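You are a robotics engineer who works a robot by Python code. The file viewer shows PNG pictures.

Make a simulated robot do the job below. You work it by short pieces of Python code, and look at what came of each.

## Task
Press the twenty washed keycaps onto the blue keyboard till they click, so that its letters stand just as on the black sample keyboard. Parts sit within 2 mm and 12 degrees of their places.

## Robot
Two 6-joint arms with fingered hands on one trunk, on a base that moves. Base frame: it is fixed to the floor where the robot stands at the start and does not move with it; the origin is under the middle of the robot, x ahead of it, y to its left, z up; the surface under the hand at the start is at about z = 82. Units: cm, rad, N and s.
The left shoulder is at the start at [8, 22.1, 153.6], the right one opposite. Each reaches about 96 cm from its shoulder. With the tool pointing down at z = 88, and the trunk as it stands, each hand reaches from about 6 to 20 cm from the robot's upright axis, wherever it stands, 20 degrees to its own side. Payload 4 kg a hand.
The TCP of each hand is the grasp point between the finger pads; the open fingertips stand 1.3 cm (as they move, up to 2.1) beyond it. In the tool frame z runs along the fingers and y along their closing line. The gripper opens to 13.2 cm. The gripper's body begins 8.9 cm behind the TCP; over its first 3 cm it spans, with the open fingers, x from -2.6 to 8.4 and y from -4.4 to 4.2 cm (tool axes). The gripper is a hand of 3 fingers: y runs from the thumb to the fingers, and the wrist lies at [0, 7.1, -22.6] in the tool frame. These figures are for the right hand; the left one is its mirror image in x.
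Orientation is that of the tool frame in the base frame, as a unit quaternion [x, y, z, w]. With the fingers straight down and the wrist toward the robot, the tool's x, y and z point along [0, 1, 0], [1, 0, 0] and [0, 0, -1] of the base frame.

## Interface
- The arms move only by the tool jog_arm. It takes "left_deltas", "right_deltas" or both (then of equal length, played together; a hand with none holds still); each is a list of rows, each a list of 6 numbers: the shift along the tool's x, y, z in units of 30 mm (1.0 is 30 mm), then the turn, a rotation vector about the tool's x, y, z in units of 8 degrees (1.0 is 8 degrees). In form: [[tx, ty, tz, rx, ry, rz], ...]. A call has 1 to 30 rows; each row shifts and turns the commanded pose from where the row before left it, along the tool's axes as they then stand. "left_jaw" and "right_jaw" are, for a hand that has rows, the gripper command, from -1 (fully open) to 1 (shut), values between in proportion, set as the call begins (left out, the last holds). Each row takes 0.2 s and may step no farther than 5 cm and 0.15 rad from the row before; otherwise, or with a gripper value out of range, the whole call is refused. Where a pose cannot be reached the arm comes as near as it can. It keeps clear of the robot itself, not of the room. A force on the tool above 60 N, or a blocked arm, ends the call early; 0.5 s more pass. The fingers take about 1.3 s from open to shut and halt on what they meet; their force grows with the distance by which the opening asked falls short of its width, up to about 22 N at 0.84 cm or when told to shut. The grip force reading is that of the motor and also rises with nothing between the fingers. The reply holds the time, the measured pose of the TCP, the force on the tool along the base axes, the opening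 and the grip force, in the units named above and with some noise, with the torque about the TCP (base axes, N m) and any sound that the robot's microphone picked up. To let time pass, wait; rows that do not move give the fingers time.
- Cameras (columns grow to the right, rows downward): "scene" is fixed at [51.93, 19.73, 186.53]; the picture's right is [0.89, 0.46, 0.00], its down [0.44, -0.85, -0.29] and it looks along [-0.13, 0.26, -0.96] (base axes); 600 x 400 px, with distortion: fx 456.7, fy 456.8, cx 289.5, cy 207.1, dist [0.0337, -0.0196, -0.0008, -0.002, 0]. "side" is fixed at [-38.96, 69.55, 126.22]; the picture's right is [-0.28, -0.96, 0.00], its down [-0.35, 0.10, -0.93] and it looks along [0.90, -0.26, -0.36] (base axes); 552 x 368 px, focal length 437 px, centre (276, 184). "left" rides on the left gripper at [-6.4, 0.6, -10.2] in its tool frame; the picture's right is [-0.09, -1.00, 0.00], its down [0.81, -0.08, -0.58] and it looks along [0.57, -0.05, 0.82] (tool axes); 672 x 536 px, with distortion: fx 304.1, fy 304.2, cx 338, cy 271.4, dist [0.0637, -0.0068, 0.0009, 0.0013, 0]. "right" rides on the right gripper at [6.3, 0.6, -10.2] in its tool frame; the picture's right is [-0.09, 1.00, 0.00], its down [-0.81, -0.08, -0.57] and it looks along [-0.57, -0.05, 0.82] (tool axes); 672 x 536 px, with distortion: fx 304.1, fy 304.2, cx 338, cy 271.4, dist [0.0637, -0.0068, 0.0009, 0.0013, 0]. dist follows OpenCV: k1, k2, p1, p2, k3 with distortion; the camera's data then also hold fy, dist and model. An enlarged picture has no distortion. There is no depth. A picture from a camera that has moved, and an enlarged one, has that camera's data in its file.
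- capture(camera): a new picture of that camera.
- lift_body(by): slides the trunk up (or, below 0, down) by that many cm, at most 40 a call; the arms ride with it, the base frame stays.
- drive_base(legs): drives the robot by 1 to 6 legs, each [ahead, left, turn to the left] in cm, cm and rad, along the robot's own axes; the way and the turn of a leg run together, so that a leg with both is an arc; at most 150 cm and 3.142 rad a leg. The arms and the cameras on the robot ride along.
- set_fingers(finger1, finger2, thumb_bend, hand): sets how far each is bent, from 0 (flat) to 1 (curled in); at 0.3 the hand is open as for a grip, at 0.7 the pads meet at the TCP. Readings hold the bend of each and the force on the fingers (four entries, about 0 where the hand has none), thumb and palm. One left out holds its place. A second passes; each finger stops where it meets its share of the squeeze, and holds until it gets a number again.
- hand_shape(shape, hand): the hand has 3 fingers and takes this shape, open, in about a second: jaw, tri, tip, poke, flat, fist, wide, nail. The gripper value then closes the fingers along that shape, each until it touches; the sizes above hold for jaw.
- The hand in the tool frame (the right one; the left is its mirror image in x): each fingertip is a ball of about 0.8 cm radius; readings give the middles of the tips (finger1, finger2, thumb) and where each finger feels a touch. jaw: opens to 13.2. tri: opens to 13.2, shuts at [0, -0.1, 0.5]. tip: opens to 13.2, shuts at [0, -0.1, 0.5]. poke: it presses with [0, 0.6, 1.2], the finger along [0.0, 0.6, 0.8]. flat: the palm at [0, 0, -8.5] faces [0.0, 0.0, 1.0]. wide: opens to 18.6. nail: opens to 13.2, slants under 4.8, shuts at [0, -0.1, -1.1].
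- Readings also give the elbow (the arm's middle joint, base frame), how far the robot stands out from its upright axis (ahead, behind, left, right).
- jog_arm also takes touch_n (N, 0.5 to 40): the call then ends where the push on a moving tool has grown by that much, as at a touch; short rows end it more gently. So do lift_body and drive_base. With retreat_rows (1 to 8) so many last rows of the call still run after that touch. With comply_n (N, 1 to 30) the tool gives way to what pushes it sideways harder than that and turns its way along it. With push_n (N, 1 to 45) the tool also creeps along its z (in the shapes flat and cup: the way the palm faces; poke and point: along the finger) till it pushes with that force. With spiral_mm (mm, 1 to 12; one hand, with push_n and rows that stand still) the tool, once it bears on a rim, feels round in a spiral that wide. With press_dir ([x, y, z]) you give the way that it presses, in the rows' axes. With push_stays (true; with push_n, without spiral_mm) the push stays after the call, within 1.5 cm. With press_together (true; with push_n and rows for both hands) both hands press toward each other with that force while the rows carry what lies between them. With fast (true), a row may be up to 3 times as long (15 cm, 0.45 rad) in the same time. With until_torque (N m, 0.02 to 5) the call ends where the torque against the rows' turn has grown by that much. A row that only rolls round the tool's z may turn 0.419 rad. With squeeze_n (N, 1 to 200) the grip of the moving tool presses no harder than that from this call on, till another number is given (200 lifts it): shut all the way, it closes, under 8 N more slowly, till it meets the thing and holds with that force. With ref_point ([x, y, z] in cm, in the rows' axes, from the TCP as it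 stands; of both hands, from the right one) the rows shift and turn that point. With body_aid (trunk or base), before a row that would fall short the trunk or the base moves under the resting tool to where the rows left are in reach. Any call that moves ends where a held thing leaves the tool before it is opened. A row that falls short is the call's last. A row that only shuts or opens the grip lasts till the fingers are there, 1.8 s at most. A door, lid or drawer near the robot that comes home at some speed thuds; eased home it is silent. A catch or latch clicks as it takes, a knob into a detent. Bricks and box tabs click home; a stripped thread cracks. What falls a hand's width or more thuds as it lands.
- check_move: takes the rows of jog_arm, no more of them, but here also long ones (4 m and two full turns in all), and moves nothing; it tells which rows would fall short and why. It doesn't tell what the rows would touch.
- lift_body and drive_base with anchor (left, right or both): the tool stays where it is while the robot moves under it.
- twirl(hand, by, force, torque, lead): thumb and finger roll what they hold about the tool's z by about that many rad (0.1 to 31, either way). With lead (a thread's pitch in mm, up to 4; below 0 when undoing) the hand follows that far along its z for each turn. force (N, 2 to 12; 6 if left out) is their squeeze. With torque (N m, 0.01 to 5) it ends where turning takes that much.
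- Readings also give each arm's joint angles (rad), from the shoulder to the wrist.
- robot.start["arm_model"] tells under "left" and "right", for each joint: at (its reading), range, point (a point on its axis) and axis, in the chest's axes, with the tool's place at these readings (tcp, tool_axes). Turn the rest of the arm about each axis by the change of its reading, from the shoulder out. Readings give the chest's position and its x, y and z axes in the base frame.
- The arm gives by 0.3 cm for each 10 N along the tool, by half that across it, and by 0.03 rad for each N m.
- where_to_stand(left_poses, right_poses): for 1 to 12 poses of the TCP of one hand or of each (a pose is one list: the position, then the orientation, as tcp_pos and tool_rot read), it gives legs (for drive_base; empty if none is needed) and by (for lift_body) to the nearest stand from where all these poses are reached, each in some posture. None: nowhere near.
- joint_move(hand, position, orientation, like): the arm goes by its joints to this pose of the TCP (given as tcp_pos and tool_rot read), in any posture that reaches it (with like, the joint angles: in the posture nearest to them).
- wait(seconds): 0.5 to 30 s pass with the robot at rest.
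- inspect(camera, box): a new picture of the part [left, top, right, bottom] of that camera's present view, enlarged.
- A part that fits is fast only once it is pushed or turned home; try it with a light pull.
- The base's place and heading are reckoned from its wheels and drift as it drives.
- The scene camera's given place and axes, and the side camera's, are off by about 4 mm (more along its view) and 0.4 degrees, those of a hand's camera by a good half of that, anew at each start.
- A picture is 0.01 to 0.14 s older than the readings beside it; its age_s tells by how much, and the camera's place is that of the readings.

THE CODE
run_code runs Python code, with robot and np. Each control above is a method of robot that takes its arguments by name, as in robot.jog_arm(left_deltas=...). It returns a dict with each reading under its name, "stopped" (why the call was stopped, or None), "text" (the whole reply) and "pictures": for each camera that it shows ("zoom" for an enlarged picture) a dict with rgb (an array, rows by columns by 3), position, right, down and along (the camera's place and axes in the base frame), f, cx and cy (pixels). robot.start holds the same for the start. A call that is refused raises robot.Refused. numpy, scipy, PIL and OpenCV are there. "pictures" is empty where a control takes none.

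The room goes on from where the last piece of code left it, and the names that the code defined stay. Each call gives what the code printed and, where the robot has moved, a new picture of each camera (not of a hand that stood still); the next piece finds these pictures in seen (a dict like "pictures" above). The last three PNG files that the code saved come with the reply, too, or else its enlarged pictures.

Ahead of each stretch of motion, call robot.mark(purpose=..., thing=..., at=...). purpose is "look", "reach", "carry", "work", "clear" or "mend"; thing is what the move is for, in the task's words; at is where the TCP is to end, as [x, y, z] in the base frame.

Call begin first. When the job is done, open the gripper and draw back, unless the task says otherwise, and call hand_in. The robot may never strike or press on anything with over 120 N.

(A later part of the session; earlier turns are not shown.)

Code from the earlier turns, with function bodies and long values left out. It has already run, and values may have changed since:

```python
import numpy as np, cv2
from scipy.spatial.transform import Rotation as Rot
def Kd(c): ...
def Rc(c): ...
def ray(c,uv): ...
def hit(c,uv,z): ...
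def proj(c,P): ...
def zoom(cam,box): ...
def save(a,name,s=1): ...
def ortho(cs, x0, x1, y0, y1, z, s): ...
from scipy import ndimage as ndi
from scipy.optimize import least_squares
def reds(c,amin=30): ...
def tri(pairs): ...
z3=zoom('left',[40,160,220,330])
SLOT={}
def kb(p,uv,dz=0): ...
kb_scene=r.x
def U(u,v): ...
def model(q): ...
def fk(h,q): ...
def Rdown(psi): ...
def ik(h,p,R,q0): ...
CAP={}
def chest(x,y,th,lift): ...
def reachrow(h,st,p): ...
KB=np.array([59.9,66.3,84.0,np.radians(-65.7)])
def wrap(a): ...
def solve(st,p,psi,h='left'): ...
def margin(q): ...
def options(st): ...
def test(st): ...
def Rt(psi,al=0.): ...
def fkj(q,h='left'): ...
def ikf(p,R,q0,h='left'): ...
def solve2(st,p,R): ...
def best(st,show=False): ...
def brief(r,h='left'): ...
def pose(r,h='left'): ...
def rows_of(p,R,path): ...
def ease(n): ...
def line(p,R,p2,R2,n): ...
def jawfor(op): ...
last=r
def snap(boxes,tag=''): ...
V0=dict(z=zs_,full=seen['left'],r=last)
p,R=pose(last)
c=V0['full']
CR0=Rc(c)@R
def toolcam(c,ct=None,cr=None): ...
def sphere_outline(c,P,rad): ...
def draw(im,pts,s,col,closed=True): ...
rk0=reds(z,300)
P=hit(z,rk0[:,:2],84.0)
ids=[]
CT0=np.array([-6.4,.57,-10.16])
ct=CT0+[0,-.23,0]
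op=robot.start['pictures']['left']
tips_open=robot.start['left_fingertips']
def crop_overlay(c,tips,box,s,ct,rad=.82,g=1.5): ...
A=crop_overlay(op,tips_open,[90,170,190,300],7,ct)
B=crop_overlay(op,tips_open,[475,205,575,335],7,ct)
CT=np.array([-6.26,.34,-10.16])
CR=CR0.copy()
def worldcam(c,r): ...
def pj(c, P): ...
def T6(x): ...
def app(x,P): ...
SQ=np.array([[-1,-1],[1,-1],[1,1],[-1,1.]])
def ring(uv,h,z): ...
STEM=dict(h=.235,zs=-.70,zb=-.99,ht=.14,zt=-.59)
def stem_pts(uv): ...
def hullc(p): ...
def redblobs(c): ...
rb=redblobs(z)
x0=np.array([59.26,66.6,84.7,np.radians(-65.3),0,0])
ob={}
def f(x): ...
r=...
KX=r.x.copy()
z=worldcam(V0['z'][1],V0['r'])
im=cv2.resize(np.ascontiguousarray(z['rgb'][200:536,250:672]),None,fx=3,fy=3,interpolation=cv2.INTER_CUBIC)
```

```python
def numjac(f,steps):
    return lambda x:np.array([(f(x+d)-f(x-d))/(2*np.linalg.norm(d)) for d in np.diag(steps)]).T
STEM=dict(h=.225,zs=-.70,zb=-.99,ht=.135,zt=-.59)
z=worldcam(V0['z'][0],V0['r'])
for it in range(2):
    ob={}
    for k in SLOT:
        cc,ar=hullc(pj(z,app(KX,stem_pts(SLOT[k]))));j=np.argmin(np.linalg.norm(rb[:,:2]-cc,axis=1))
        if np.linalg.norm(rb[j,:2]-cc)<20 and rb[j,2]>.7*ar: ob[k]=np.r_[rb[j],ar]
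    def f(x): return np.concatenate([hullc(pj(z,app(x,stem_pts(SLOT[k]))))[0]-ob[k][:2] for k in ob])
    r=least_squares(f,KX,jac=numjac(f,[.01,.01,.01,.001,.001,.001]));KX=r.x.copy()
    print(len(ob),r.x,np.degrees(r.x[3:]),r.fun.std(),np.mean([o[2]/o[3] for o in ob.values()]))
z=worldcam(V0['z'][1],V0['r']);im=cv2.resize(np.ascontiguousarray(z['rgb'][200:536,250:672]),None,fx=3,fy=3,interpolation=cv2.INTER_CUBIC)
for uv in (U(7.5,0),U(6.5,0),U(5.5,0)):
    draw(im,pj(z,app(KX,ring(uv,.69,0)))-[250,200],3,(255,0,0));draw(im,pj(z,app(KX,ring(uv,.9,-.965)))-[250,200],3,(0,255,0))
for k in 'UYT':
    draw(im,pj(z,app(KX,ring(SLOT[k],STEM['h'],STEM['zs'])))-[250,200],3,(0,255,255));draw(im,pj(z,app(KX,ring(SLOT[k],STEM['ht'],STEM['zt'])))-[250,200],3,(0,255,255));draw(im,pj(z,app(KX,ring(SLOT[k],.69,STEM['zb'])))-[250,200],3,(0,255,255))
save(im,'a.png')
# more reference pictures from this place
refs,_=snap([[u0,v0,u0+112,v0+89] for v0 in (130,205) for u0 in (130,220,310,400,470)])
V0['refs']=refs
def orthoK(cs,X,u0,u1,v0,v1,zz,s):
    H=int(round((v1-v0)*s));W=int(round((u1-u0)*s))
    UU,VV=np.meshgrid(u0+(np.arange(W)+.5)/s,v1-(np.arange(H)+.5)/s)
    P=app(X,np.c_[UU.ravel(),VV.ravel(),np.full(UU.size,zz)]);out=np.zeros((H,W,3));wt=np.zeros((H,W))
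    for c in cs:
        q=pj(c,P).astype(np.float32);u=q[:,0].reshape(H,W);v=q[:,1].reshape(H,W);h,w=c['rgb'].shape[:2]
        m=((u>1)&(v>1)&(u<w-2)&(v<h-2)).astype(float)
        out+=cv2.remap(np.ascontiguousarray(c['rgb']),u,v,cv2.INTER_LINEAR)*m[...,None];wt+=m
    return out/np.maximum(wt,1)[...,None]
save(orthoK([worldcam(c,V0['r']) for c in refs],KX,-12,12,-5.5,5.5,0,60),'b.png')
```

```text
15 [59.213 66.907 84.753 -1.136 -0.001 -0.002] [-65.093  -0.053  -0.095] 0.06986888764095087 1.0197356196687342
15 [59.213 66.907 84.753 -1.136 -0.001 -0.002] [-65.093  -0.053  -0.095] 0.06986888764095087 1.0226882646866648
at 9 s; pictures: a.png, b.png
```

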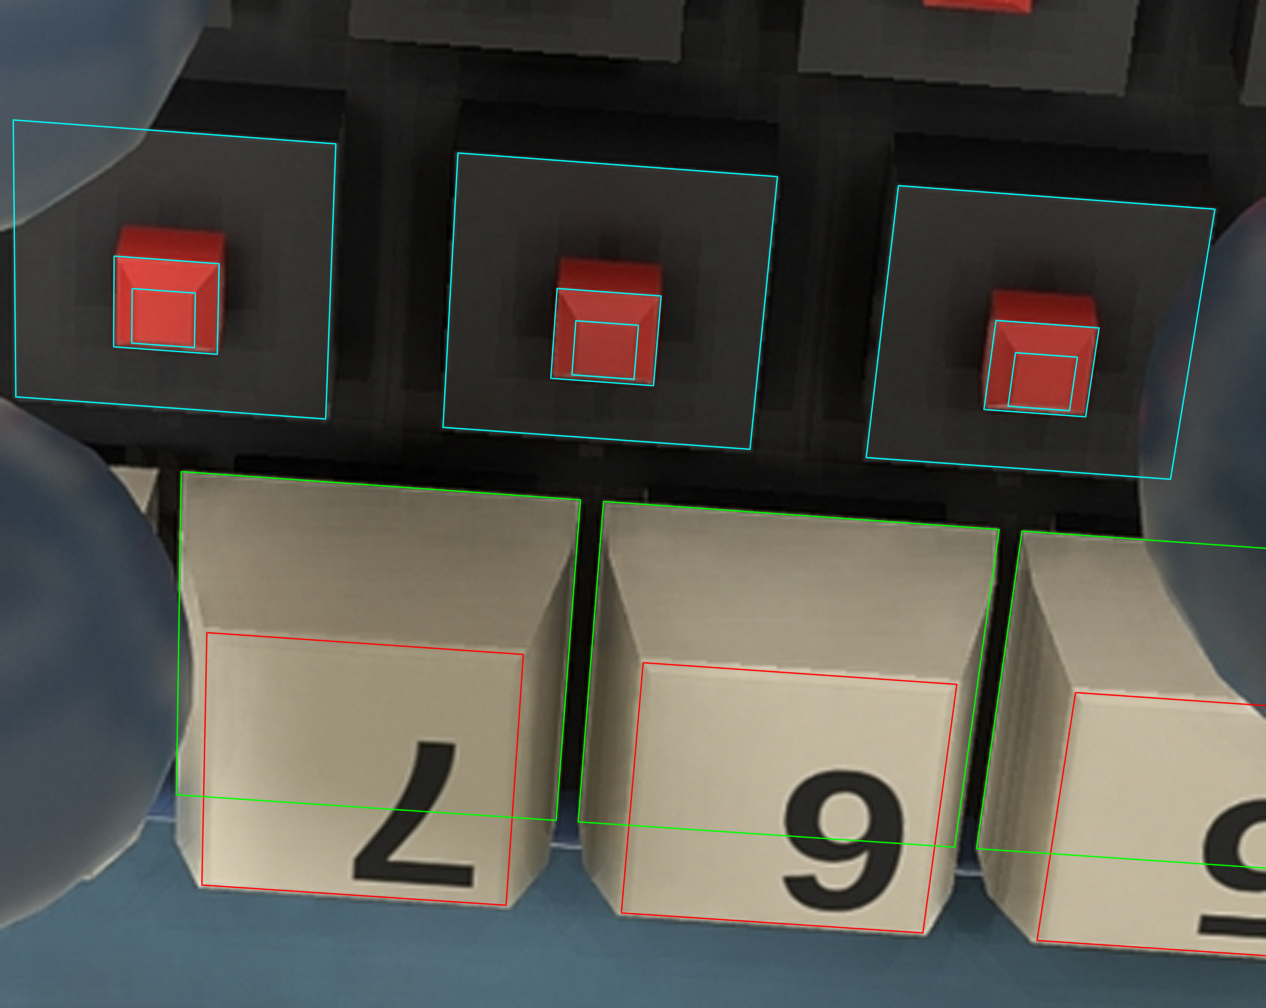

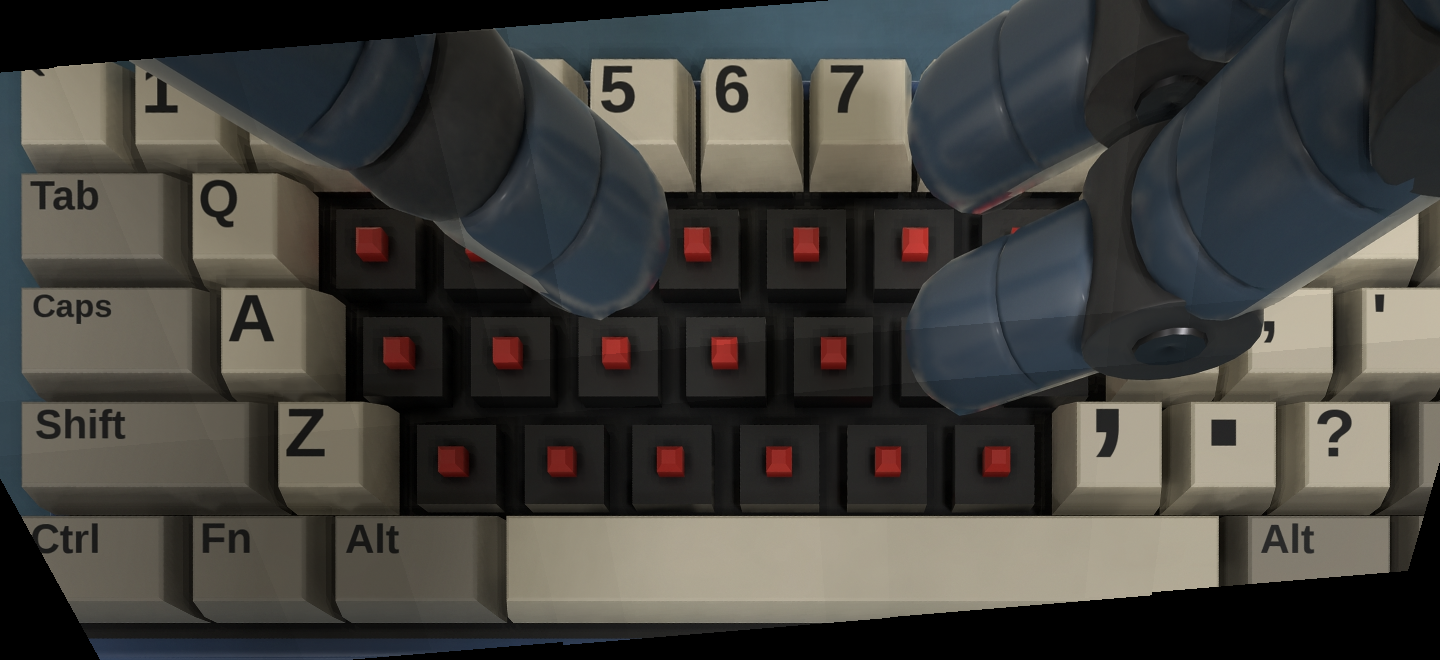

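```python
CG=dict(t=.70,b=.90,h=.965,tf=.70)
NRM=np.array([[0,-1],[1,0],[0,1],[-1,0.]])
def cap_samples(camO,uv=(0,0),wx=0.,n=14):
    # camO: camera position in the object's frame; returns points, tangents, inward hints, kinds
    P=[];Tn=[];In=[];kind=[];uv=np.array(uv,float)
    for nn in NRM:
        tt=np.array([-nn[1],nn[0]]);ex=wx*abs(nn[0]);ey=wx*abs(tt[0])
        d=camO-np.r_[uv+nn*(.7+ex),0];face=(d[:2]@nn)*np.cos(.33)+d[2]*np.sin(.33)
        face/=np.linalg.norm(d)
        s=np.linspace(-.58-ey,.58+ey,int(n*(1+ey)))
        hw=CG['t'] if face>0 else CG['tf']
        if abs(face)>.06:
            for a in s: P.append(np.r_[uv+nn*(hw+ex)+tt*a,0]);Tn.append(np.r_[tt,0]);In.append(np.r_[-nn,0]);kind.append(0 if face>0 else 1)
        d=camO-np.r_[uv+nn*(.9+ex),-CG['h']]
        if (d[:2]@nn)/np.linalg.norm(d)>0.0:
            for a in np.linspace(-.8-ey,.8+ey,int(n*(1+ey))): P.append(np.r_[uv+nn*(CG['b']+ex)+tt*a,-CG['h']]);Tn.append(np.r_[tt,0]);In.append(np.r_[-nn*.2,1]);kind.append(2)
    return np.array(P),np.array(Tn),np.array(In),np.array(kind)
def prep(c):
    if 'g' not in c:
        a=c['rgb'].astype(np.float32);c['sm']=cv2.GaussianBlur(a,(0,0),.9);c['g']=c['sm'][...,0]*.6+c['sm'][...,1]*.4
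    return c
def finger_caps(r):
    # capsules in the world that may hide things
    p,R=pose(r);out=[]
    for i,t_ in enumerate(r['left_fingertips']):
        t_=np.array(t_);sg=1 if i<2 else -1
        a=t_;b=t_+[0,sg*1.5,-2.1];c_=b+[0,sg*(.9 if i<2 else 1.9),-2.8]
        out+= [(p+R@a,p+R@b,.93 if i<2 else 1.03),(p+R@b,p+R@c_,1.3),(p+R@c_,p+R@(c_+[0,-sg*1.,-4]),1.45)]
    return out
def hidden(o,P,caps):
    h=np.zeros(len(P),bool);v=P-o;D=np.linalg.norm(v,axis=1);v=v/D[:,None]
    for a,b,rad in caps:
        for t in np.linspace(0,1,7):
            q=a+(b-a)*t-o;s=np.minimum(v@q,D);h|=np.linalg.norm(q-v*s[:,None],axis=1)<rad
    return h
def edge_find(c,P,Tn,In,kind,rng):
    q=pj(c,P);tq=pj(c,P+Tn*.05)-q;tq/=np.linalg.norm(tq,axis=1,keepdims=True);nq=np.c_[-tq[:,1],tq[:,0]]
    nq*=-np.sign(((pj(c,P+In*.05)-q)*nq).sum(1))[:,None]   # outward
    H,W=c['g'].shape;s=np.arange(-rng-1,rng+1.01,.5)
    prof=0
    for a in (-2,-1,0,1,2):
        xy=q[:,None]+nq[:,None]*s[None,:,None]+tq[:,None]*a
        prof=prof+ndi.map_coordinates(c['g'],[xy[...,1],xy[...,0]],order=1,mode='nearest')/5
    g=-(prof[:,2:]-prof[:,:-2]);sm=s[1:-1]      # bright inside, darker outside
    j=np.argmax(g[:,1:-1],1)+1;i=np.arange(len(P));a,b,cc=g[i,j-1],g[i,j],g[i,j+1]
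    off=sm[j]+.5*np.clip(.5*(a-cc)/np.minimum(a-2*b+cc,-1e-6),-.5,.5)
    e=q+nq*off[:,None];ins=e-nq*3
    col=np.array([ndi.map_coordinates(c['sm'][...,k],[ins[:,1],ins[:,0]],order=1,mode='nearest') for k in range(3)]).T
    ok=(b>1.6)&(j>1)&(j<g.shape[1]-2)&(q[:,0]>rng+3)&(q[:,1]>rng+3)&(q[:,0]<W-rng-4)&(q[:,1]<H-rng-4)&(col[:,0]>col[:,2]*1.04)&(col[:,0]>.97*col[:,1])&(col[:,0]>40)
    return e,nq,ok,b,off
FIX=[U(u+.5,0) for u in range(1,12)]+[U(2,-1),U(10,-1),U(11,-1),U(2.25,-2),U(10.25,-2),U(11.25,-2),U(2.75,-3),U(9.75,-3),U(10.75,-3),U(11.75,-3)]
t_,R_=T6(KX);res={0:[],1:[],2:[]}
for c in refs+V0['z'][1:]:
    c=prep(worldcam(c,V0['r']));co=R_.T@(c['position']-t_)
    for uv in FIX:
        P,Tn,In,kd=cap_samples(co,uv);Pw=app(KX,P)
        e,nq,ok,b,off=edge_find(c,Pw,Tn@R_.T,In@R_.T,kd,4);ok&=~hidden(c['position'],Pw,finger_caps(V0['r']))
        for k_ in range(3):
            for ax in (0,1):
                m=ok&(kd==k_)&(np.abs(Tn[:,ax])>.5)
                if m.sum()>7: res[k_].append((ax,round(uv[0],1),round(uv[1],1),round(float(np.median(off[m])),2),round(float(np.median(b[m])))))
for k_ in res: print(k_,[tuple(float(x) for x in a) for a in sorted(res[k_])])
```

```text
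0 [(0.0, -8.1, 1.9, 1.48, 10.0), (0.0, -8.1, 1.9, 1.54, 10.0), (0.0, -7.6, 0.0, 1.54, 13.0), (0.0, -7.6, 0.0, 1.57, 13.0), (0.0, -6.7, -1.9, 1.19, 9.0), (0.0, -6.7, -1.9, 1.21, 8.0), (0.0, 0.5, 3.8, 1.06, 14.0), (0.0, 0.5, 3.8, 1.07, 15.0), (0.0, 0.5, 3.8, 1.34, 13.0), (0.0, 2.4, 3.8, 1.07, 8.0), (0.0, 2.4, 3.8, 1.44, 8.0), (0.0, 2.4, 3.8, 1.48, 8.0), (0.0, 6.7, -1.9, 1.37, 14.0), (0.0, 6.7, -1.9, 1.5, 13.0), (0.0, 8.6, -1.9, 1.37, 15.0), (0.0, 9.5, 0.0, 1.4, 12.0), (0.0, 10.5, -1.9, 1.39, 15.0), (1.0, -8.1, 1.9, 1.8, 6.0), (1.0, -8.1, 1.9, 1.82, 7.0), (1.0, -7.6, 0.0, 1.95, 8.0), (1.0, -7.6, 0.0, 1.97, 8.0), (1.0, -6.7, -1.9, 1.96, 6.0), (1.0, -1.4, 3.8, 0.86, 14.0), (1.0, -1.4, 3.8, 0.92, 12.0), (1.0, -1.4, 3.8, 1.0, 12.0), (1.0, 0.5, 3.8, 0.87, 11.0), (1.0, 0.5, 3.8, 0.96, 14.0), (1.0, 0.5, 3.8, 0.99, 14.0), (1.0, 6.7, -1.9, 1.75, 28.0), (1.0, 6.7, -1.9, 2.14, 20.0), (1.0, 8.6, -1.9, 2.65, 18.0), (1.0, 10.5, -1.9, 3.04, 14.0)]
1 [(0.0, -7.6, 0.0, 0.36, 23.0), (0.0, -7.6, 0.0, 0.42, 25.0), (0.0, -1.4, 3.8, 0.26, 49.0), (0.0, -1.4, 3.8, 0.3, 46.0), (0.0, -1.4, 3.8, 0.31, 42.0), (0.0, 0.5, 3.8, 0.26, 39.0), (0.0, 0.5, 3.8, 0.26, 42.0), (0.0, 0.5, 3.8, 0.29, 36.0), (0.0, 2.4, 3.8, 0.1, 31.0), (0.0, 2.4, 3.8, 0.16, 36.0), (0.0, 2.4, 3.8, 0.23, 30.0), (1.0, -8.1, 1.9, -0.52, 39.0), (1.0, -8.1, 1.9, -0.5, 37.0), (1.0, -7.6, 0.0, -0.62, 38.0), (1.0, -7.6, 0.0, -0.62, 40.0), (1.0, -6.7, -1.9, -0.51, 34.0), (1.0, -6.7, -1.9, -0.49, 37.0), (1.0, 8.6, -1.9, -1.12, 42.0), (1.0, 10.5, -1.9, -1.35, 54.0)]
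2 [(0.0, -6.7, -1.9, -0.82, 10.0), (0.0, -6.7, -1.9, -0.73, 9.0), (0.0, 0.5, 3.8, 0.27, 43.0), (0.0, 0.5, 3.8, 0.3, 45.0), (0.0, 0.5, 3.8, 0.32, 38.0), (0.0, 2.4, 3.8, 0.33, 37.0), (0.0, 2.4, 3.8, 0.35, 32.0), (0.0, 2.4, 3.8, 0.39, 33.0), (0.0, 6.7, -1.9, -1.04, 9.0), (0.0, 6.7, -1.9, -1.02, 7.0), (0.0, 8.6, -1.9, -1.1, 7.0), (0.0, 10.5, -1.9, -0.96, 8.0), (1.0, -8.1, 1.9, 0.87, 23.0), (1.0, -7.6, 0.0, 0.95, 19.0), (1.0, -6.7, -1.9, 0.86, 17.0), (1.0, -1.4, 3.8, 0.05, 34.0), (1.0, -1.4, 3.8, 0.12, 40.0), (1.0, -1.4, 3.8, 0.24, 35.0), (1.0, 0.5, 3.8, -0.16, 25.0), (1.0, 0.5, 3.8, -0.11, 26.0), (1.0, 0.5, 3.8, 0.09, 30.0), (1.0, 0.5, 3.8, 0.1, 28.0), (1.0, 6.7, -1.9, 0.92, 19.0)]
at 9 s; pictures: none, as the robot has not moved
```

```python
CG=dict(t=.712,b=.90,h=.965,tf=.70)
STEM=dict(h=.225,zs=-.68,zb=-.97,ht=.135,zt=-.57);KX[2]-=.02;KX[4:]=0
def fit_cap(cs,r,x0,sig,rngs=(14,7,4,3),fingers=True,extra=None):
    x=np.array(x0,float);x0=np.array(x0,float);sig=np.array(sig,float);fc=finger_caps(r) if fingers else []
    for rng in rngs:
        t_,R_=T6(x);D=[]
        for c in cs:
            P,Tn,In,kd=cap_samples(R_.T@(c['position']-t_),n=20);Pw=app(x,P)
            e,nq,ok,b,off=edge_find(c,Pw,Tn@R_.T,In@R_.T,kd,rng);ok&=~hidden(c['position'],Pw,fc)
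            if extra is not None: ok&=extra(c,Pw,kd)
            D.append((c,P[ok],e[ok],nq[ok],np.minimum(b[ok],12)/12,kd[ok]))
        def f(x): return np.r_[np.concatenate([((pj(c,app(x,P))-e)*nq).sum(1)*np.sqrt(w) for c,P,e,nq,w,kd in D]),(x-x0)/sig*1.0]
        s=least_squares(f,x,jac=numjac(f,[.002]*3+[.001]*3),loss='soft_l1' if rng>5 else 'cauchy',f_scale=1.5 if rng>5 else .7,max_nfev=25);x=s.x
    rs=s.fun[:-6]
    return x,dict(n=len(rs),inl=int((np.abs(rs)<1).sum()),med=float(np.median(np.abs(rs))) if len(rs) else 9,D=D)
def show_cap(c,x,info=None,s=2,g=1.):
    im=cv2.resize(np.clip(c['rgb']*g,0,255).astype(np.uint8),None,fx=s,fy=s,interpolation=cv2.INTER_CUBIC)
    draw(im,pj(c,app(x,ring((0,0),.705,0))),s,(255,0,0));draw(im,pj(c,app(x,ring((0,0),.9,-CG['h']))),s,(0,255,0))
    if info:
        for D in info['D']:
            if D[0] is c:
                for e in D[2]: cv2.circle(im,tuple(int(v) for v in np.round((e+.5)*s-.5)),1,(0,0,255),-1)
    return im
def look(r,P,w=112):
    # enlarged picture centred on a world point
    c=worldcam(V0['full'],r);u,v=proj(c,P)[0];h=w*536/672
    u=np.clip(u,w/2,672-w/2);v=np.clip(v,h/2,536-h/2)
    z=robot.inspect(camera='left',box=[float(u-w/2),float(v-h/2),float(u+w/2),float(v+h/2)])['pictures']['zoom']
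    return prep(worldcam(z,r))
# scene -> robot frame, first guess
def s2r(p):
    a=KX[3]-kb_scene[3];c,s=np.cos(a),np.sin(a);d=np.array(p[:2])-kb_scene[:2]
    return np.r_[KX[:2]+[c*d[0]-s*d[1],s*d[0]+c*d[1]],np.radians(p[2])+a]
CW={k:np.r_[s2r(v)[:2],83.2,s2r(v)[2]-np.pi/2,0,0] for k,v in CAP.items()}   # cap frame: x = its right, y = its up
p,R=pose(last);tg=np.r_[CW['G'][:2],87.0]
path=line(p,R,tg,Rdown(CW['G'][3]),11)
path=[(q+[0,0,1.0*np.sin(np.pi*t)],RR) for (q,RR),t in zip(path,ease(11))]
rl=rows_of(p,R,path);print(robot.check_move(left_deltas=rl)['text'])
robot.mark(purpose='reach',thing='keycap G',at=tg.tolist())
r=robot.jog_arm(left_deltas=rl);last=r;brief(r);print(tg,r['left_fingertips'],r['left_joint angles'],r['chest position'],np.degrees(Rot.from_matrix(Rdown(CW['G'][3]).T@pose(r)[1]).as_rotvec()))
c=look(r,CW['G'][:3]);save(show_cap(c,CW['G']),'a.png')
```

```text
every row is in reach
left fingertips at the last pose, as now bent (base frame): [[58.9, 35.8, 86.4], [61.0, 34.7, 86.4], [61.9, 39.1, 86.5]]
t 11.9 stop None tcp [60.97, 36.9, 86.92] F [-0.6, -0.1, 0.2] open 2.63 grip 0.0
[60.928 37.2   87.   ] [[-1.25, 2.1, 0.54], [1.27, 2.04, 0.51], [0.05, -2.21, 0.38]] [0.117, 0.433, 0.0, 1.192, -0.696, -1.543, -1.676] [-9.73, 34.59, 144.03] [ 0.081  0.334 -0.042]
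at 12 s; pictures: scene, left, side, a.png
```

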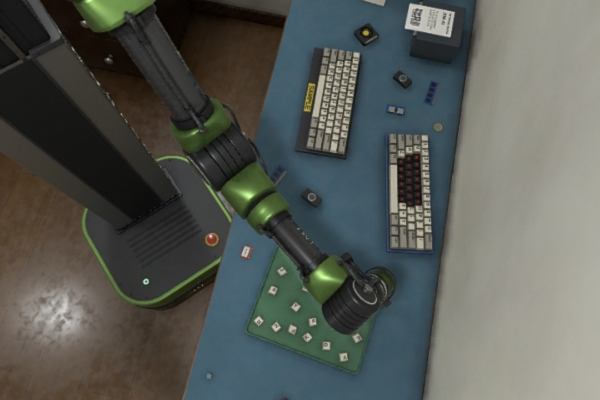

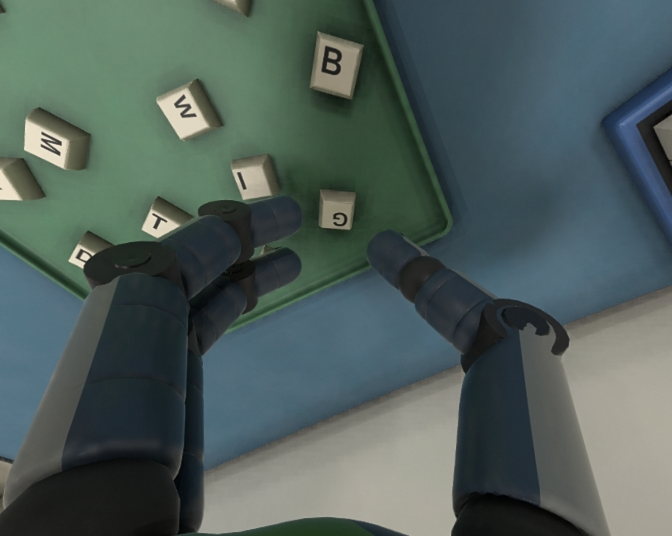

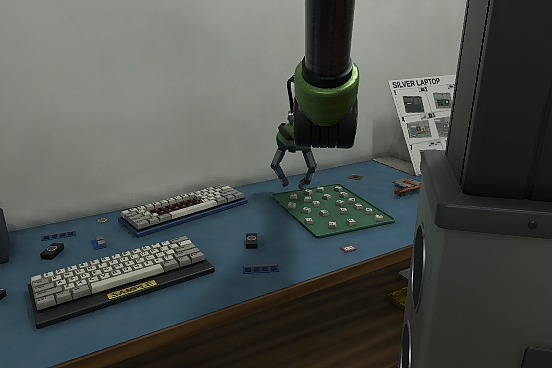

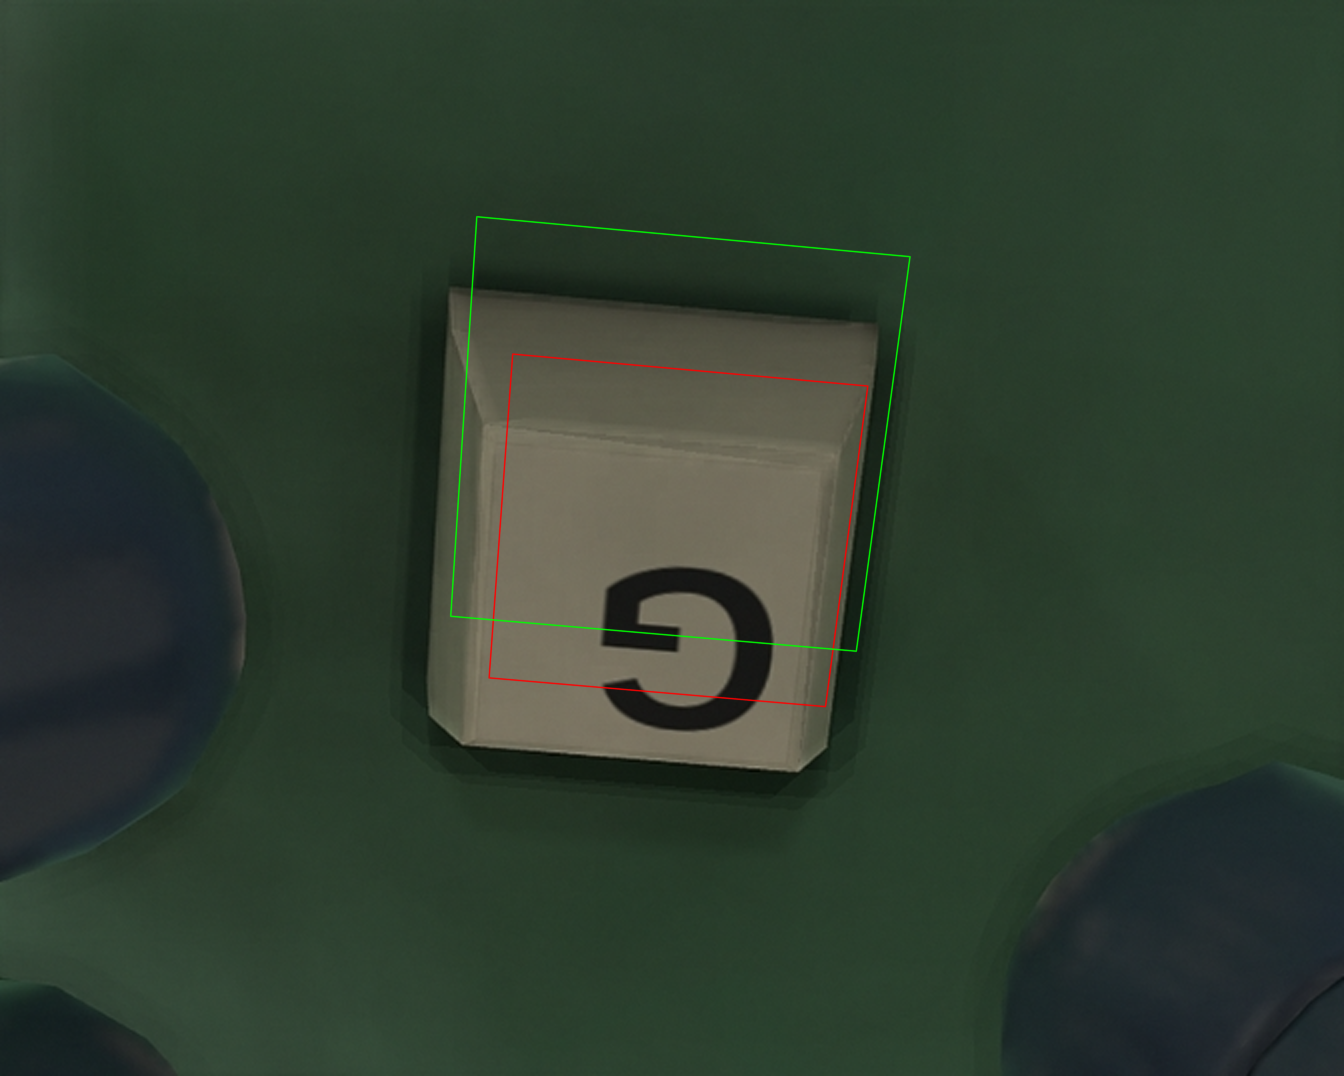

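```python
PROF=[[.90,-.965],[.84,-.45],[.70,0.]]
def verts(prof=None): return np.concatenate([ring((0,0),h,z) for h,z in (prof or PROF)])
def sil_idx(camO,Vv,step=.07):
    d=Vv.mean(0)-camO;d/=np.linalg.norm(d);a=np.cross(d,[1,.3,0]);a/=np.linalg.norm(a);b=np.cross(d,a)
    Q=Vv-camO;q=np.c_[Q@a,Q@b]/(Q@d)[:,None]
    h=cv2.convexHull((q*1000).astype(np.float32),returnPoints=False).ravel();I=[];J=[];T=[]
    for i,j in zip(h,np.roll(h,-1)):
        Ln=np.linalg.norm(q[i]-q[j])*np.linalg.norm(Vv.mean(0)-camO);n=int((Ln-.1)/step)
        if n<1: continue
        for t in (.05+(np.arange(n)+.5)*(Ln-.1)/n)/Ln: I.append(i);J.append(j);T.append(t)
    return np.array(I),np.array(J),np.array(T)[:,None]
def cap_samples(camO,uv=(0,0),n=0,step=.07):
    Vv=verts()+[uv[0],uv[1],0];I,J,T=sil_idx(camO,Vv,step)
    P=Vv[I]*(1-T)+Vv[J]*T;Tn=Vv[J]-Vv[I];Tn/=np.linalg.norm(Tn,axis=1,keepdims=True)
    kind=np.where((I<4)&(J<4),2,np.where((I>=8)&(J>=8),1,3))
    return P,Tn,Vv.mean(0)-P,kind
def coarse(c,x):
    # shift the guess sideways to where the model's outline covers most cap-coloured pixels
    a=c['sm'];m=((a[...,0]>a[...,2]*1.08)&(a[...,0]>a[...,1]*.97)&(a[...,0]>35)).astype(np.float32)
    q=pj(c,app(x,verts()));t=np.zeros(m.shape,np.uint8);cv2.fillConvexPoly(t,cv2.convexHull(q.astype(np.int32)),1)
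    w=t.astype(np.float32)-(cv2.dilate(t,np.ones((25,25),np.uint8))-t)
    from scipy.signal import fftconvolve
    cc=fftconvolve(m,w[::-1,::-1],mode='full');H,W=m.shape;R_=90
    sub=cc[H-1-R_:H+R_,W-1-R_:W+R_];dy,dx=np.unravel_index(np.argmax(sub),sub.shape);d=np.array([dx-R_,dy-R_])
    x=np.array(x,float);x[:2]=hit(c,pj(c,x[:3])+d,x[2])[0,:2];return x
HOV={}
for k in 'GBWM':
    c=look(last,CW[k][:3]);x=coarse(c,CW[k])
    HOV[k]=(c,x)
# joint fit of profile, common height and places
xs={k:HOV[k][1].copy() for k in HOV}
for rng in (12,6,4,3):
    D={}
    for k in HOV:
        c=HOV[k][0];t_,R_=T6(xs[k]);Vv=verts();I,J,T=sil_idx(R_.T@(c['position']-t_),Vv)
        P,Tn,In,kd=cap_samples(R_.T@(c['position']-t_))
        e,nq,ok,b,off=edge_find(c,app(xs[k],P),Tn@R_.T,In@R_.T,kd,rng);D[k]=(c,I[ok],J[ok],T[ok],e[ok],nq[ok])
    def f(y):
        Vv=verts([[.9,y[1]],[y[2],y[3]],[y[4],0]]);out=[]
        for i,k in enumerate(HOV):
            c,I,J,T,e,nq=D[k];x=[y[5+3*i],y[6+3*i],y[0],y[7+3*i],0,0]
            out.append(((pj(c,app(x,Vv[I]*(1-T)+Vv[J]*T))-e)*nq).sum(1))
        return np.concatenate(out)
    y0=np.r_[xs['G'][2],PROF[0][1],PROF[1],PROF[2][0],np.concatenate([xs[k][[0,1,3]] for k in HOV])]
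    s=least_squares(f,y0,jac=numjac(f,[.001]*len(y0)),loss='soft_l1');y=s.x
    PROF=[[.9,y[1]],[y[2],y[3]],[y[4],0]]
    for i,k in enumerate(HOV): xs[k]=np.array([y[5+3*i],y[6+3*i],y[0],y[7+3*i],0,0])
    print(y[:5],np.median(np.abs(s.fun)),len(s.fun))
for k in xs: print(k,xs[k],xs[k]-CW[k])
from scipy.spatial.distance import pdist
print(pdist([xs[k][:2] for k in xs])/pdist([CW[k][:2] for k in xs]))
def show_cap(c,x,info=None,s=2,g=1.):
    im=cv2.resize(np.clip(c['rgb']*g,0,255).astype(np.uint8),None,fx=s,fy=s,interpolation=cv2.INTER_CUBIC)
    q=pj(c,app(x,verts()));draw(im,q[cv2.convexHull(q.astype(np.float32),returnPoints=False).ravel()],s,(0,255,0));draw(im,q[8:],s,(255,0,0))
    if info:
        for D in info['D']:
            if D[0] is c:
                for e in D[2]: cv2.circle(im,tuple(int(v) for v in np.round((e+.5)*s-.5)),2,(0,0,255),-1)
    return im
save(np.vstack([np.hstack([show_cap(HOV[k][0],xs[k],s=1,g=1.3) for k in kk]) for kk in ('GB','WM')]),'a.png')
```

```text
[83.254 -0.974 -0.723  4.581  0.71 ] 0.05054121971870104 114
[ 12.481  69.759   0.416 105.203   0.733] 0.03206295020585135 34
[ 37.468  44.651   5.097 169.44    0.732] 0.16979260635031873 25
[-105.278  -98.095    5.097  169.44     0.732] 0.09797344017122 15922
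G [ 189.097  -27.992 -105.278   -0.472    0.       0.   ] [ 128.169  -65.192 -188.478    1.572    0.       0.   ]
B [2489.871 3557.81  -105.278    0.934    0.       0.   ] [2434.406 3518.464 -188.478   -0.025    0.       0.   ]
W [  54.873   32.937 -105.278   -0.017    0.       0.   ] [   0.195   -0.208 -188.478    0.009    0.       0.   ]
M [  26.925 -236.567 -105.278   -1.201    0.       0.   ] [ -26.759 -263.776 -188.478   -0.248    0.       0.   ]
[725.965  19.786  21.409 685.324 368.766  45.022]
at 12 s; pictures: a.png
```

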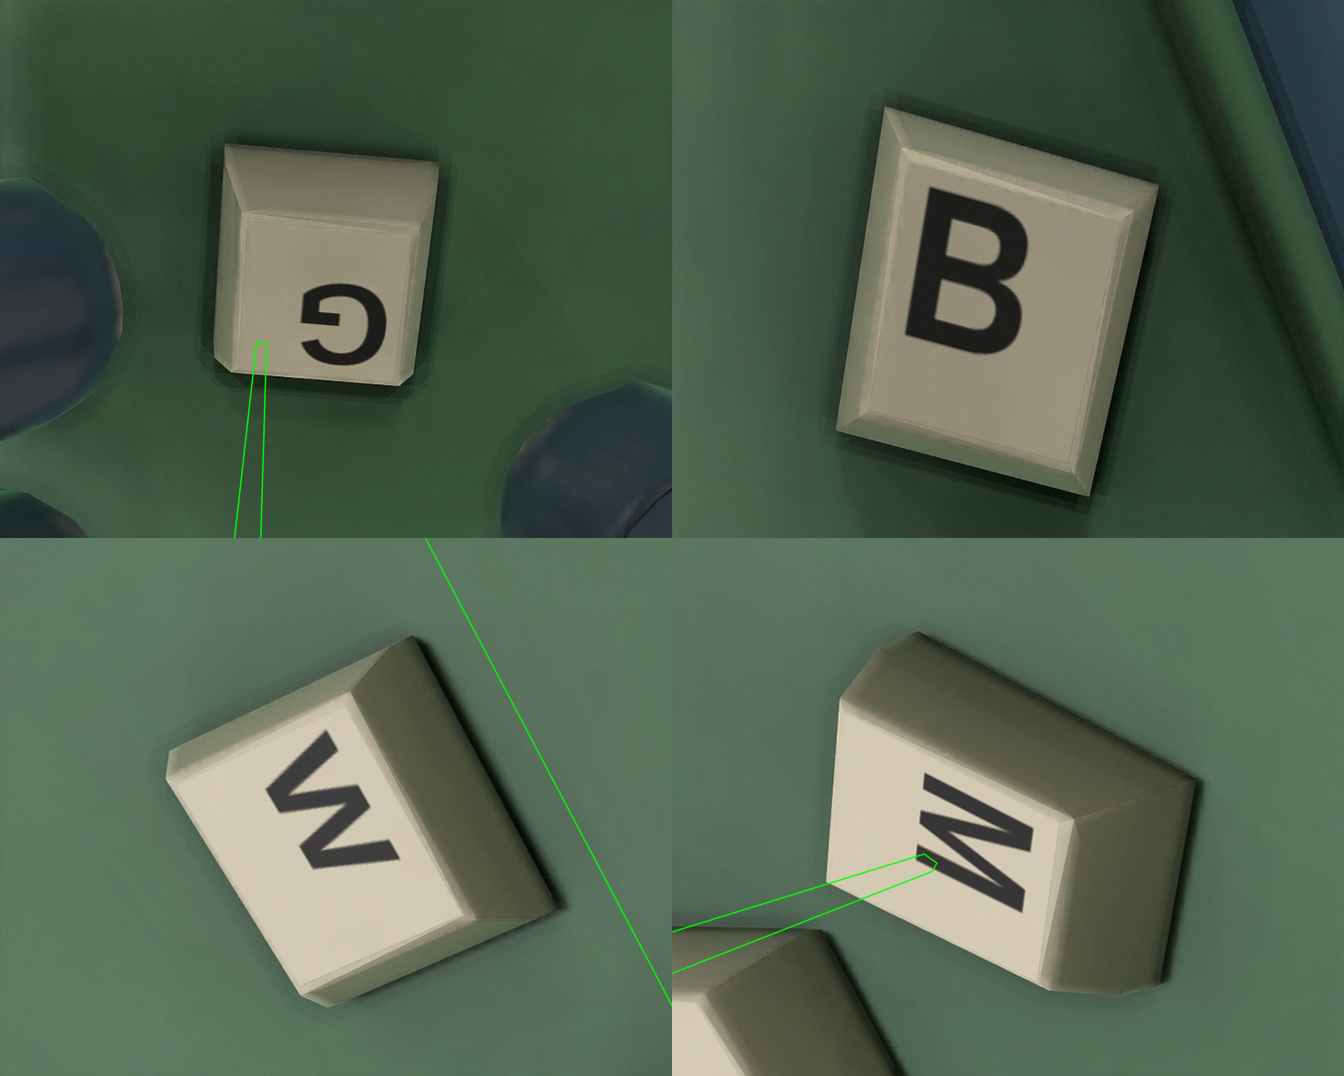

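```python
def prep(c):
    a=c['rgb'].astype(np.float32);c['sm']=sm=cv2.GaussianBlur(a,(0,0),.9)
    R_=np.minimum(sm[...,0],np.where(sm[...,0]>1.5*sm[...,1],sm[...,1],255))
    c['g']=2.5*(R_-.72*sm[...,1]);return c
def edge_find(c,P,Tn,In,kind,rng):
    q=pj(c,P);tq=pj(c,P+Tn*.05)-q;tq/=np.linalg.norm(tq,axis=1,keepdims=True);nq=np.c_[-tq[:,1],tq[:,0]]
    nq*=-np.sign(((pj(c,P+In*.05)-q)*nq).sum(1))[:,None]
    H,W=c['g'].shape;s=np.arange(-rng-1,rng+1.01,.5);prof=0
    for a in (-3,-1.5,0,1.5,3):
        xy=q[:,None]+nq[:,None]*s[None,:,None]+tq[:,None]*a
        prof=prof+ndi.map_coordinates(c['g'],[xy[...,1],xy[...,0]],order=1,mode='nearest')/5
    g=-(prof[:,2:]-prof[:,:-2]);sm=s[1:-1]
    j=np.argmax(g[:,1:-1],1)+1;i=np.arange(len(P));a,b,cc=g[i,j-1],g[i,j],g[i,j+1]
    off=sm[j]+.5*np.clip(.5*(a-cc)/np.minimum(a-2*b+cc,-1e-6),-.5,.5)
    e=q+nq*off[:,None];ins=e-nq*3
    col=np.array([ndi.map_coordinates(c['sm'][...,k],[ins[:,1],ins[:,0]],order=1,mode='nearest') for k in range(3)]).T
    ok=(b>2.5)&(j>1)&(j<g.shape[1]-2)&(q[:,0]>rng+3)&(q[:,1]>rng+3)&(q[:,0]<W-rng-4)&(q[:,1]<H-rng-4)&(col[:,0]>col[:,2]*1.04)&(col[:,0]>.85*col[:,1])&(col[:,0]<1.45*col[:,1])&(col[:,0]>25)
    return e,nq,ok,b,off
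def coarse(c,x):
    a=c['sm'];m=((a[...,0]>a[...,2]*1.08)&(a[...,0]>a[...,1]*.88)&(a[...,0]>30)).astype(np.float32)
    q=pj(c,app(x,verts()));t=np.zeros(m.shape,np.uint8);cv2.fillConvexPoly(t,cv2.convexHull(q.astype(np.int32)),1)
    w=t.astype(np.float32)-(cv2.dilate(t,np.ones((25,25),np.uint8))-t)
    from scipy.signal import fftconvolve
    cc=fftconvolve(m,w[::-1,::-1],mode='full');H,W=m.shape;R_=90
    sub=cc[H-1-R_:H+R_,W-1-R_:W+R_];dy,dx=np.unravel_index(np.argmax(sub),sub.shape);d=np.array([dx-R_,dy-R_])
    x=np.array(x,float);x[:2]=hit(c,pj(c,x[:3])+d,x[2])[0,:2];return x
PROF=[[.90,-.965],[.84,-.45],[.70,0.]]
xs={k:coarse(prep(HOV[k][0]),CW[k]) for k in HOV}
for rng in (12,6,4,3):
    D={}
    for k in HOV:
        c=HOV[k][0];t_,R_=T6(xs[k]);Vv=verts();I,J,T=sil_idx(R_.T@(c['position']-t_),Vv)
        P,Tn,In,kd=cap_samples(R_.T@(c['position']-t_))
        e,nq,ok,b,off=edge_find(c,app(xs[k],P),Tn@R_.T,In@R_.T,kd,rng);D[k]=(c,I[ok],J[ok],T[ok],e[ok],nq[ok])
    def f(y):
        Vv=verts([[.9,y[1]],[y[2],y[3]],[y[4],0]]);out=[(y[1:5]-[-.965,.84,-.45,.7])/[.02,.02,.05,.02]]
        for i,k in enumerate(HOV):
            c,I,J,T,e,nq=D[k];x=[y[5+3*i],y[6+3*i],y[0],y[7+3*i],0,0]
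            out.append(((pj(c,app(x,Vv[I]*(1-T)+Vv[J]*T))-e)*nq).sum(1))
        return np.concatenate(out)
    y0=np.r_[xs['G'][2],PROF[0][1],PROF[1],PROF[2][0],np.concatenate([xs[k][[0,1,3]] for k in HOV])]
    s=least_squares(f,y0,jac=numjac(f,[.001]*len(y0)),loss='soft_l1');y=s.x
    PROF=[[.9,y[1]],[y[2],y[3]],[y[4],0]]
    for i,k in enumerate(HOV): xs[k]=np.array([y[5+3*i],y[6+3*i],y[0],y[7+3*i],0,0])
    print(y[:5],np.median(np.abs(s.fun)),len(s.fun))
for k in xs: print(k,xs[k],xs[k]-CW[k])
print(pdist([xs[k][:2] for k in xs])/pdist([CW[k][:2] for k in xs]))
save(np.vstack([np.hstack([show_cap(HOV[k][0],xs[k],s=1,g=1.3) for k in kk]) for kk in ('GB','WM')]),'a.png')
```

```text
[83.202 -0.884  0.877 -0.546  0.749] 0.45596265318209495 341
[83.207 -0.927  0.87  -0.515  0.731] 0.21344618555928263 349
[83.177 -0.91   0.879 -0.557  0.742] 0.21094589130818986 342
[83.41  -0.879  0.839 -0.44   0.723] 0.18263046080480794 343
G [61.061 37.037 83.41  -2.04   0.     0.   ] [ 0.133 -0.163  0.21   0.004  0.     0.   ]
B [55.691 39.157 83.41   0.966  0.     0.   ] [ 0.226 -0.189  0.21   0.006  0.     0.   ]
W [54.867 33.032 83.41  -0.028  0.     0.   ] [ 0.189 -0.112  0.21  -0.002  0.     0.   ]
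M [53.905 27.159 83.41  -0.951  0.     0.   ] [ 0.221 -0.05   0.21   0.002  0.     0.   ]
[0.984 0.99  0.988 0.989 0.989 0.989]
at 12 s; pictures: a.png
```

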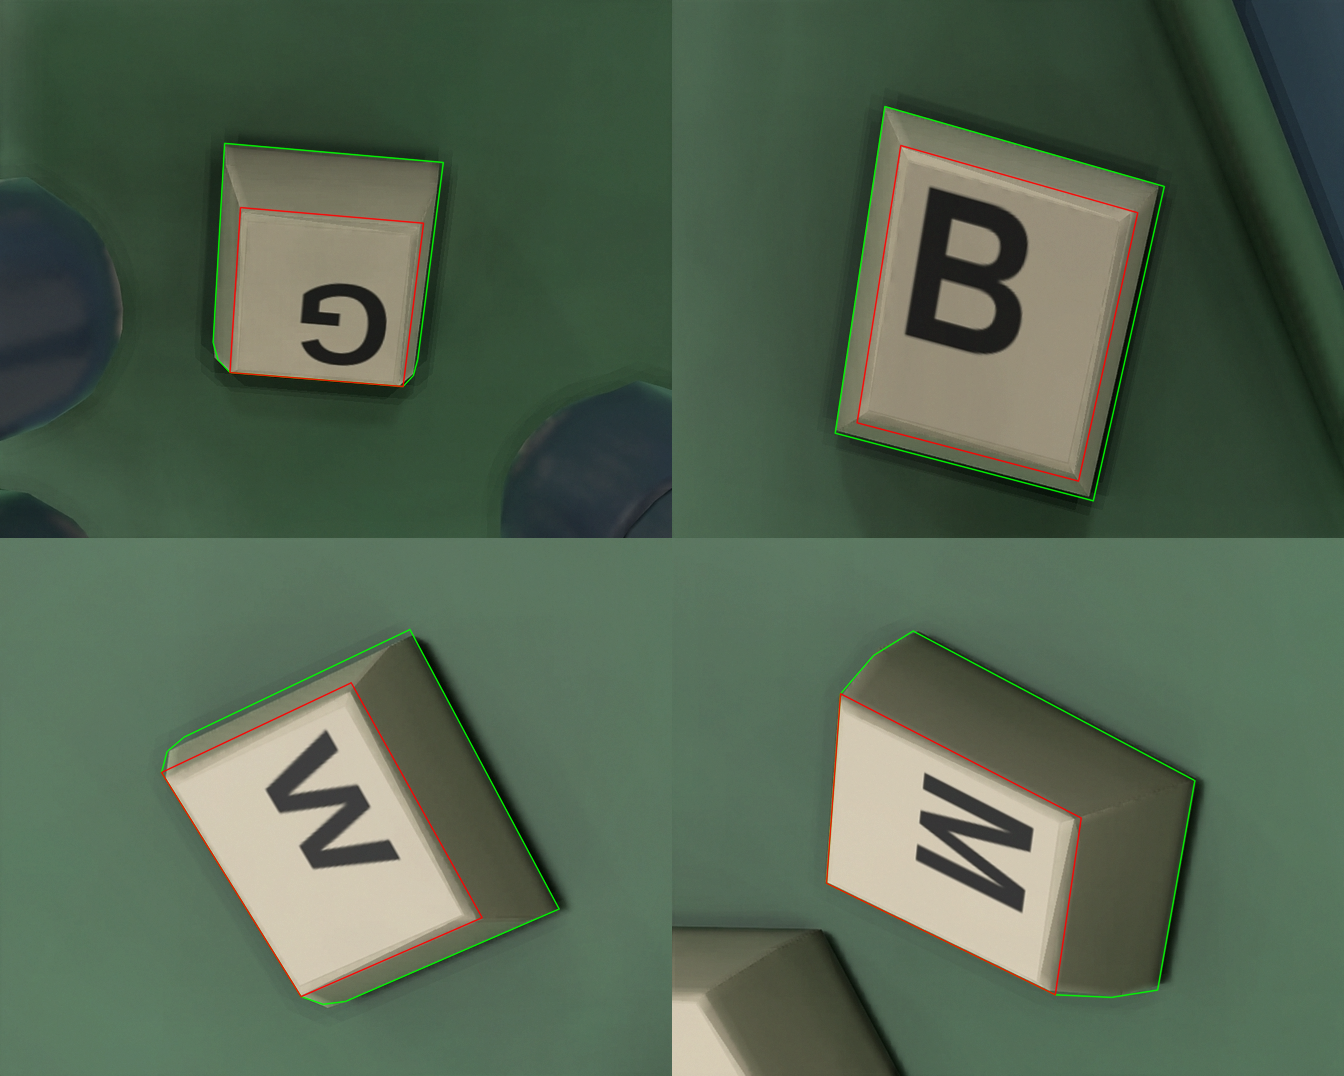

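```python
def verts(prof=None): return np.concatenate([np.c_[SQ*[hu,hv],np.full(4,z)] for hu,hv,z in (prof or PROF)])
for k in 'UI':
    c=look(last,CW[k][:3]);HOV[k]=(c,None)
HOV.pop('U')
PROF=[[.88,.90,-.95],[.83,.85,-.45],[.69,.70,0.]]
xs={k:coarse(prep(HOV[k][0]),CW[k]) for k in HOV};d0=pdist([CW[k][:2] for k in xs])
def mkp(y): return [[y[1],y[2],y[3]],[y[4],y[5],y[6]],[y[7],y[8],0]]
pr0=np.ravel(PROF)[:8]
for rng in (12,8,6,4,3):
    D={}
    for k in HOV:
        c=HOV[k][0];t_,R_=T6(xs[k]);Vv=verts();I,J,T=sil_idx(R_.T@(c['position']-t_),Vv)
        P,Tn,In,kd=cap_samples(R_.T@(c['position']-t_))
        e,nq,ok,b,off=edge_find(c,app(xs[k],P),Tn@R_.T,In@R_.T,kd,rng);ok&=~hidden(c['position'],app(xs[k],P),finger_caps(last));D[k]=(c,I[ok],J[ok],T[ok],e[ok],nq[ok])
    def f(y):
        Vv=verts(mkp(y));out=[(y[1:9]-pr0)/.05,(pdist(y[9:].reshape(-1,3)[:,:2])-d0)/.02]
        for i,k in enumerate(HOV):
            c,I,J,T,e,nq=D[k];x=[y[9+3*i],y[10+3*i],y[0],y[11+3*i],0,0]
            out.append(((pj(c,app(x,Vv[I]*(1-T)+Vv[J]*T))-e)*nq).sum(1))
        return np.concatenate(out)
    y0=np.r_[xs['G'][2],np.ravel(PROF)[:8],np.concatenate([xs[k][[0,1,3]] for k in HOV])]
    s=least_squares(f,y0,jac=numjac(f,[.001]*len(y0)),loss='soft_l1');y=s.x
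    PROF=mkp(y)
    for i,k in enumerate(HOV): xs[k]=np.array([y[9+3*i],y[10+3*i],y[0],y[11+3*i],0,0])
    print(y[:9],np.median(np.abs(s.fun)),len(s.fun))
for k in xs: print(k,xs[k],xs[k]-CW[k])
print(pdist([xs[k][:2] for k in xs])/d0)
save(np.vstack([np.hstack([show_cap(HOV[k][0],xs[k],s=1,g=1.3) for k in kk]) for kk in ('GB','WM')]),'a.png')
```

```text
[83.245  0.895  0.919 -0.895  0.868  0.847 -0.48   0.725  0.724] 0.198934947029338 417
[83.236  0.896  0.905 -0.901  0.873  0.896 -0.587  0.723  0.736] 0.12983148153736657 424
[83.25   0.895  0.923 -0.899  0.863  0.842 -0.481  0.722  0.718] 0.14765079851051974 422
[83.247  0.895  0.922 -0.897  0.865  0.852 -0.507  0.723  0.72 ] 0.15599438401407237 400
[83.25   0.895  0.923 -0.899  0.862  0.838 -0.473  0.723  0.717] 0.1516409135086118 401
G [61.137 36.99  83.25  -2.04   0.     0.   ] [ 0.21  -0.21   0.05   0.004  0.     0.   ]
B [55.697 39.133 83.25   0.966  0.     0.   ] [ 0.232 -0.213  0.05   0.006  0.     0.   ]
W [54.878 32.941 83.25  -0.028  0.     0.   ] [ 0.2   -0.203  0.05  -0.001  0.     0.   ]
M [53.879 27.004 83.25  -0.954  0.     0.   ] [ 0.195 -0.204  0.05  -0.001  0.     0.   ]
I [58.249 34.017 83.25   1.369  0.     0.   ] [ 0.232 -0.193  0.05   0.002  0.     0.   ]
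[0.996 1.001 1.    0.993 0.999 1.    0.997 1.    1.01  1.003]
at 12 s; pictures: a.png
```

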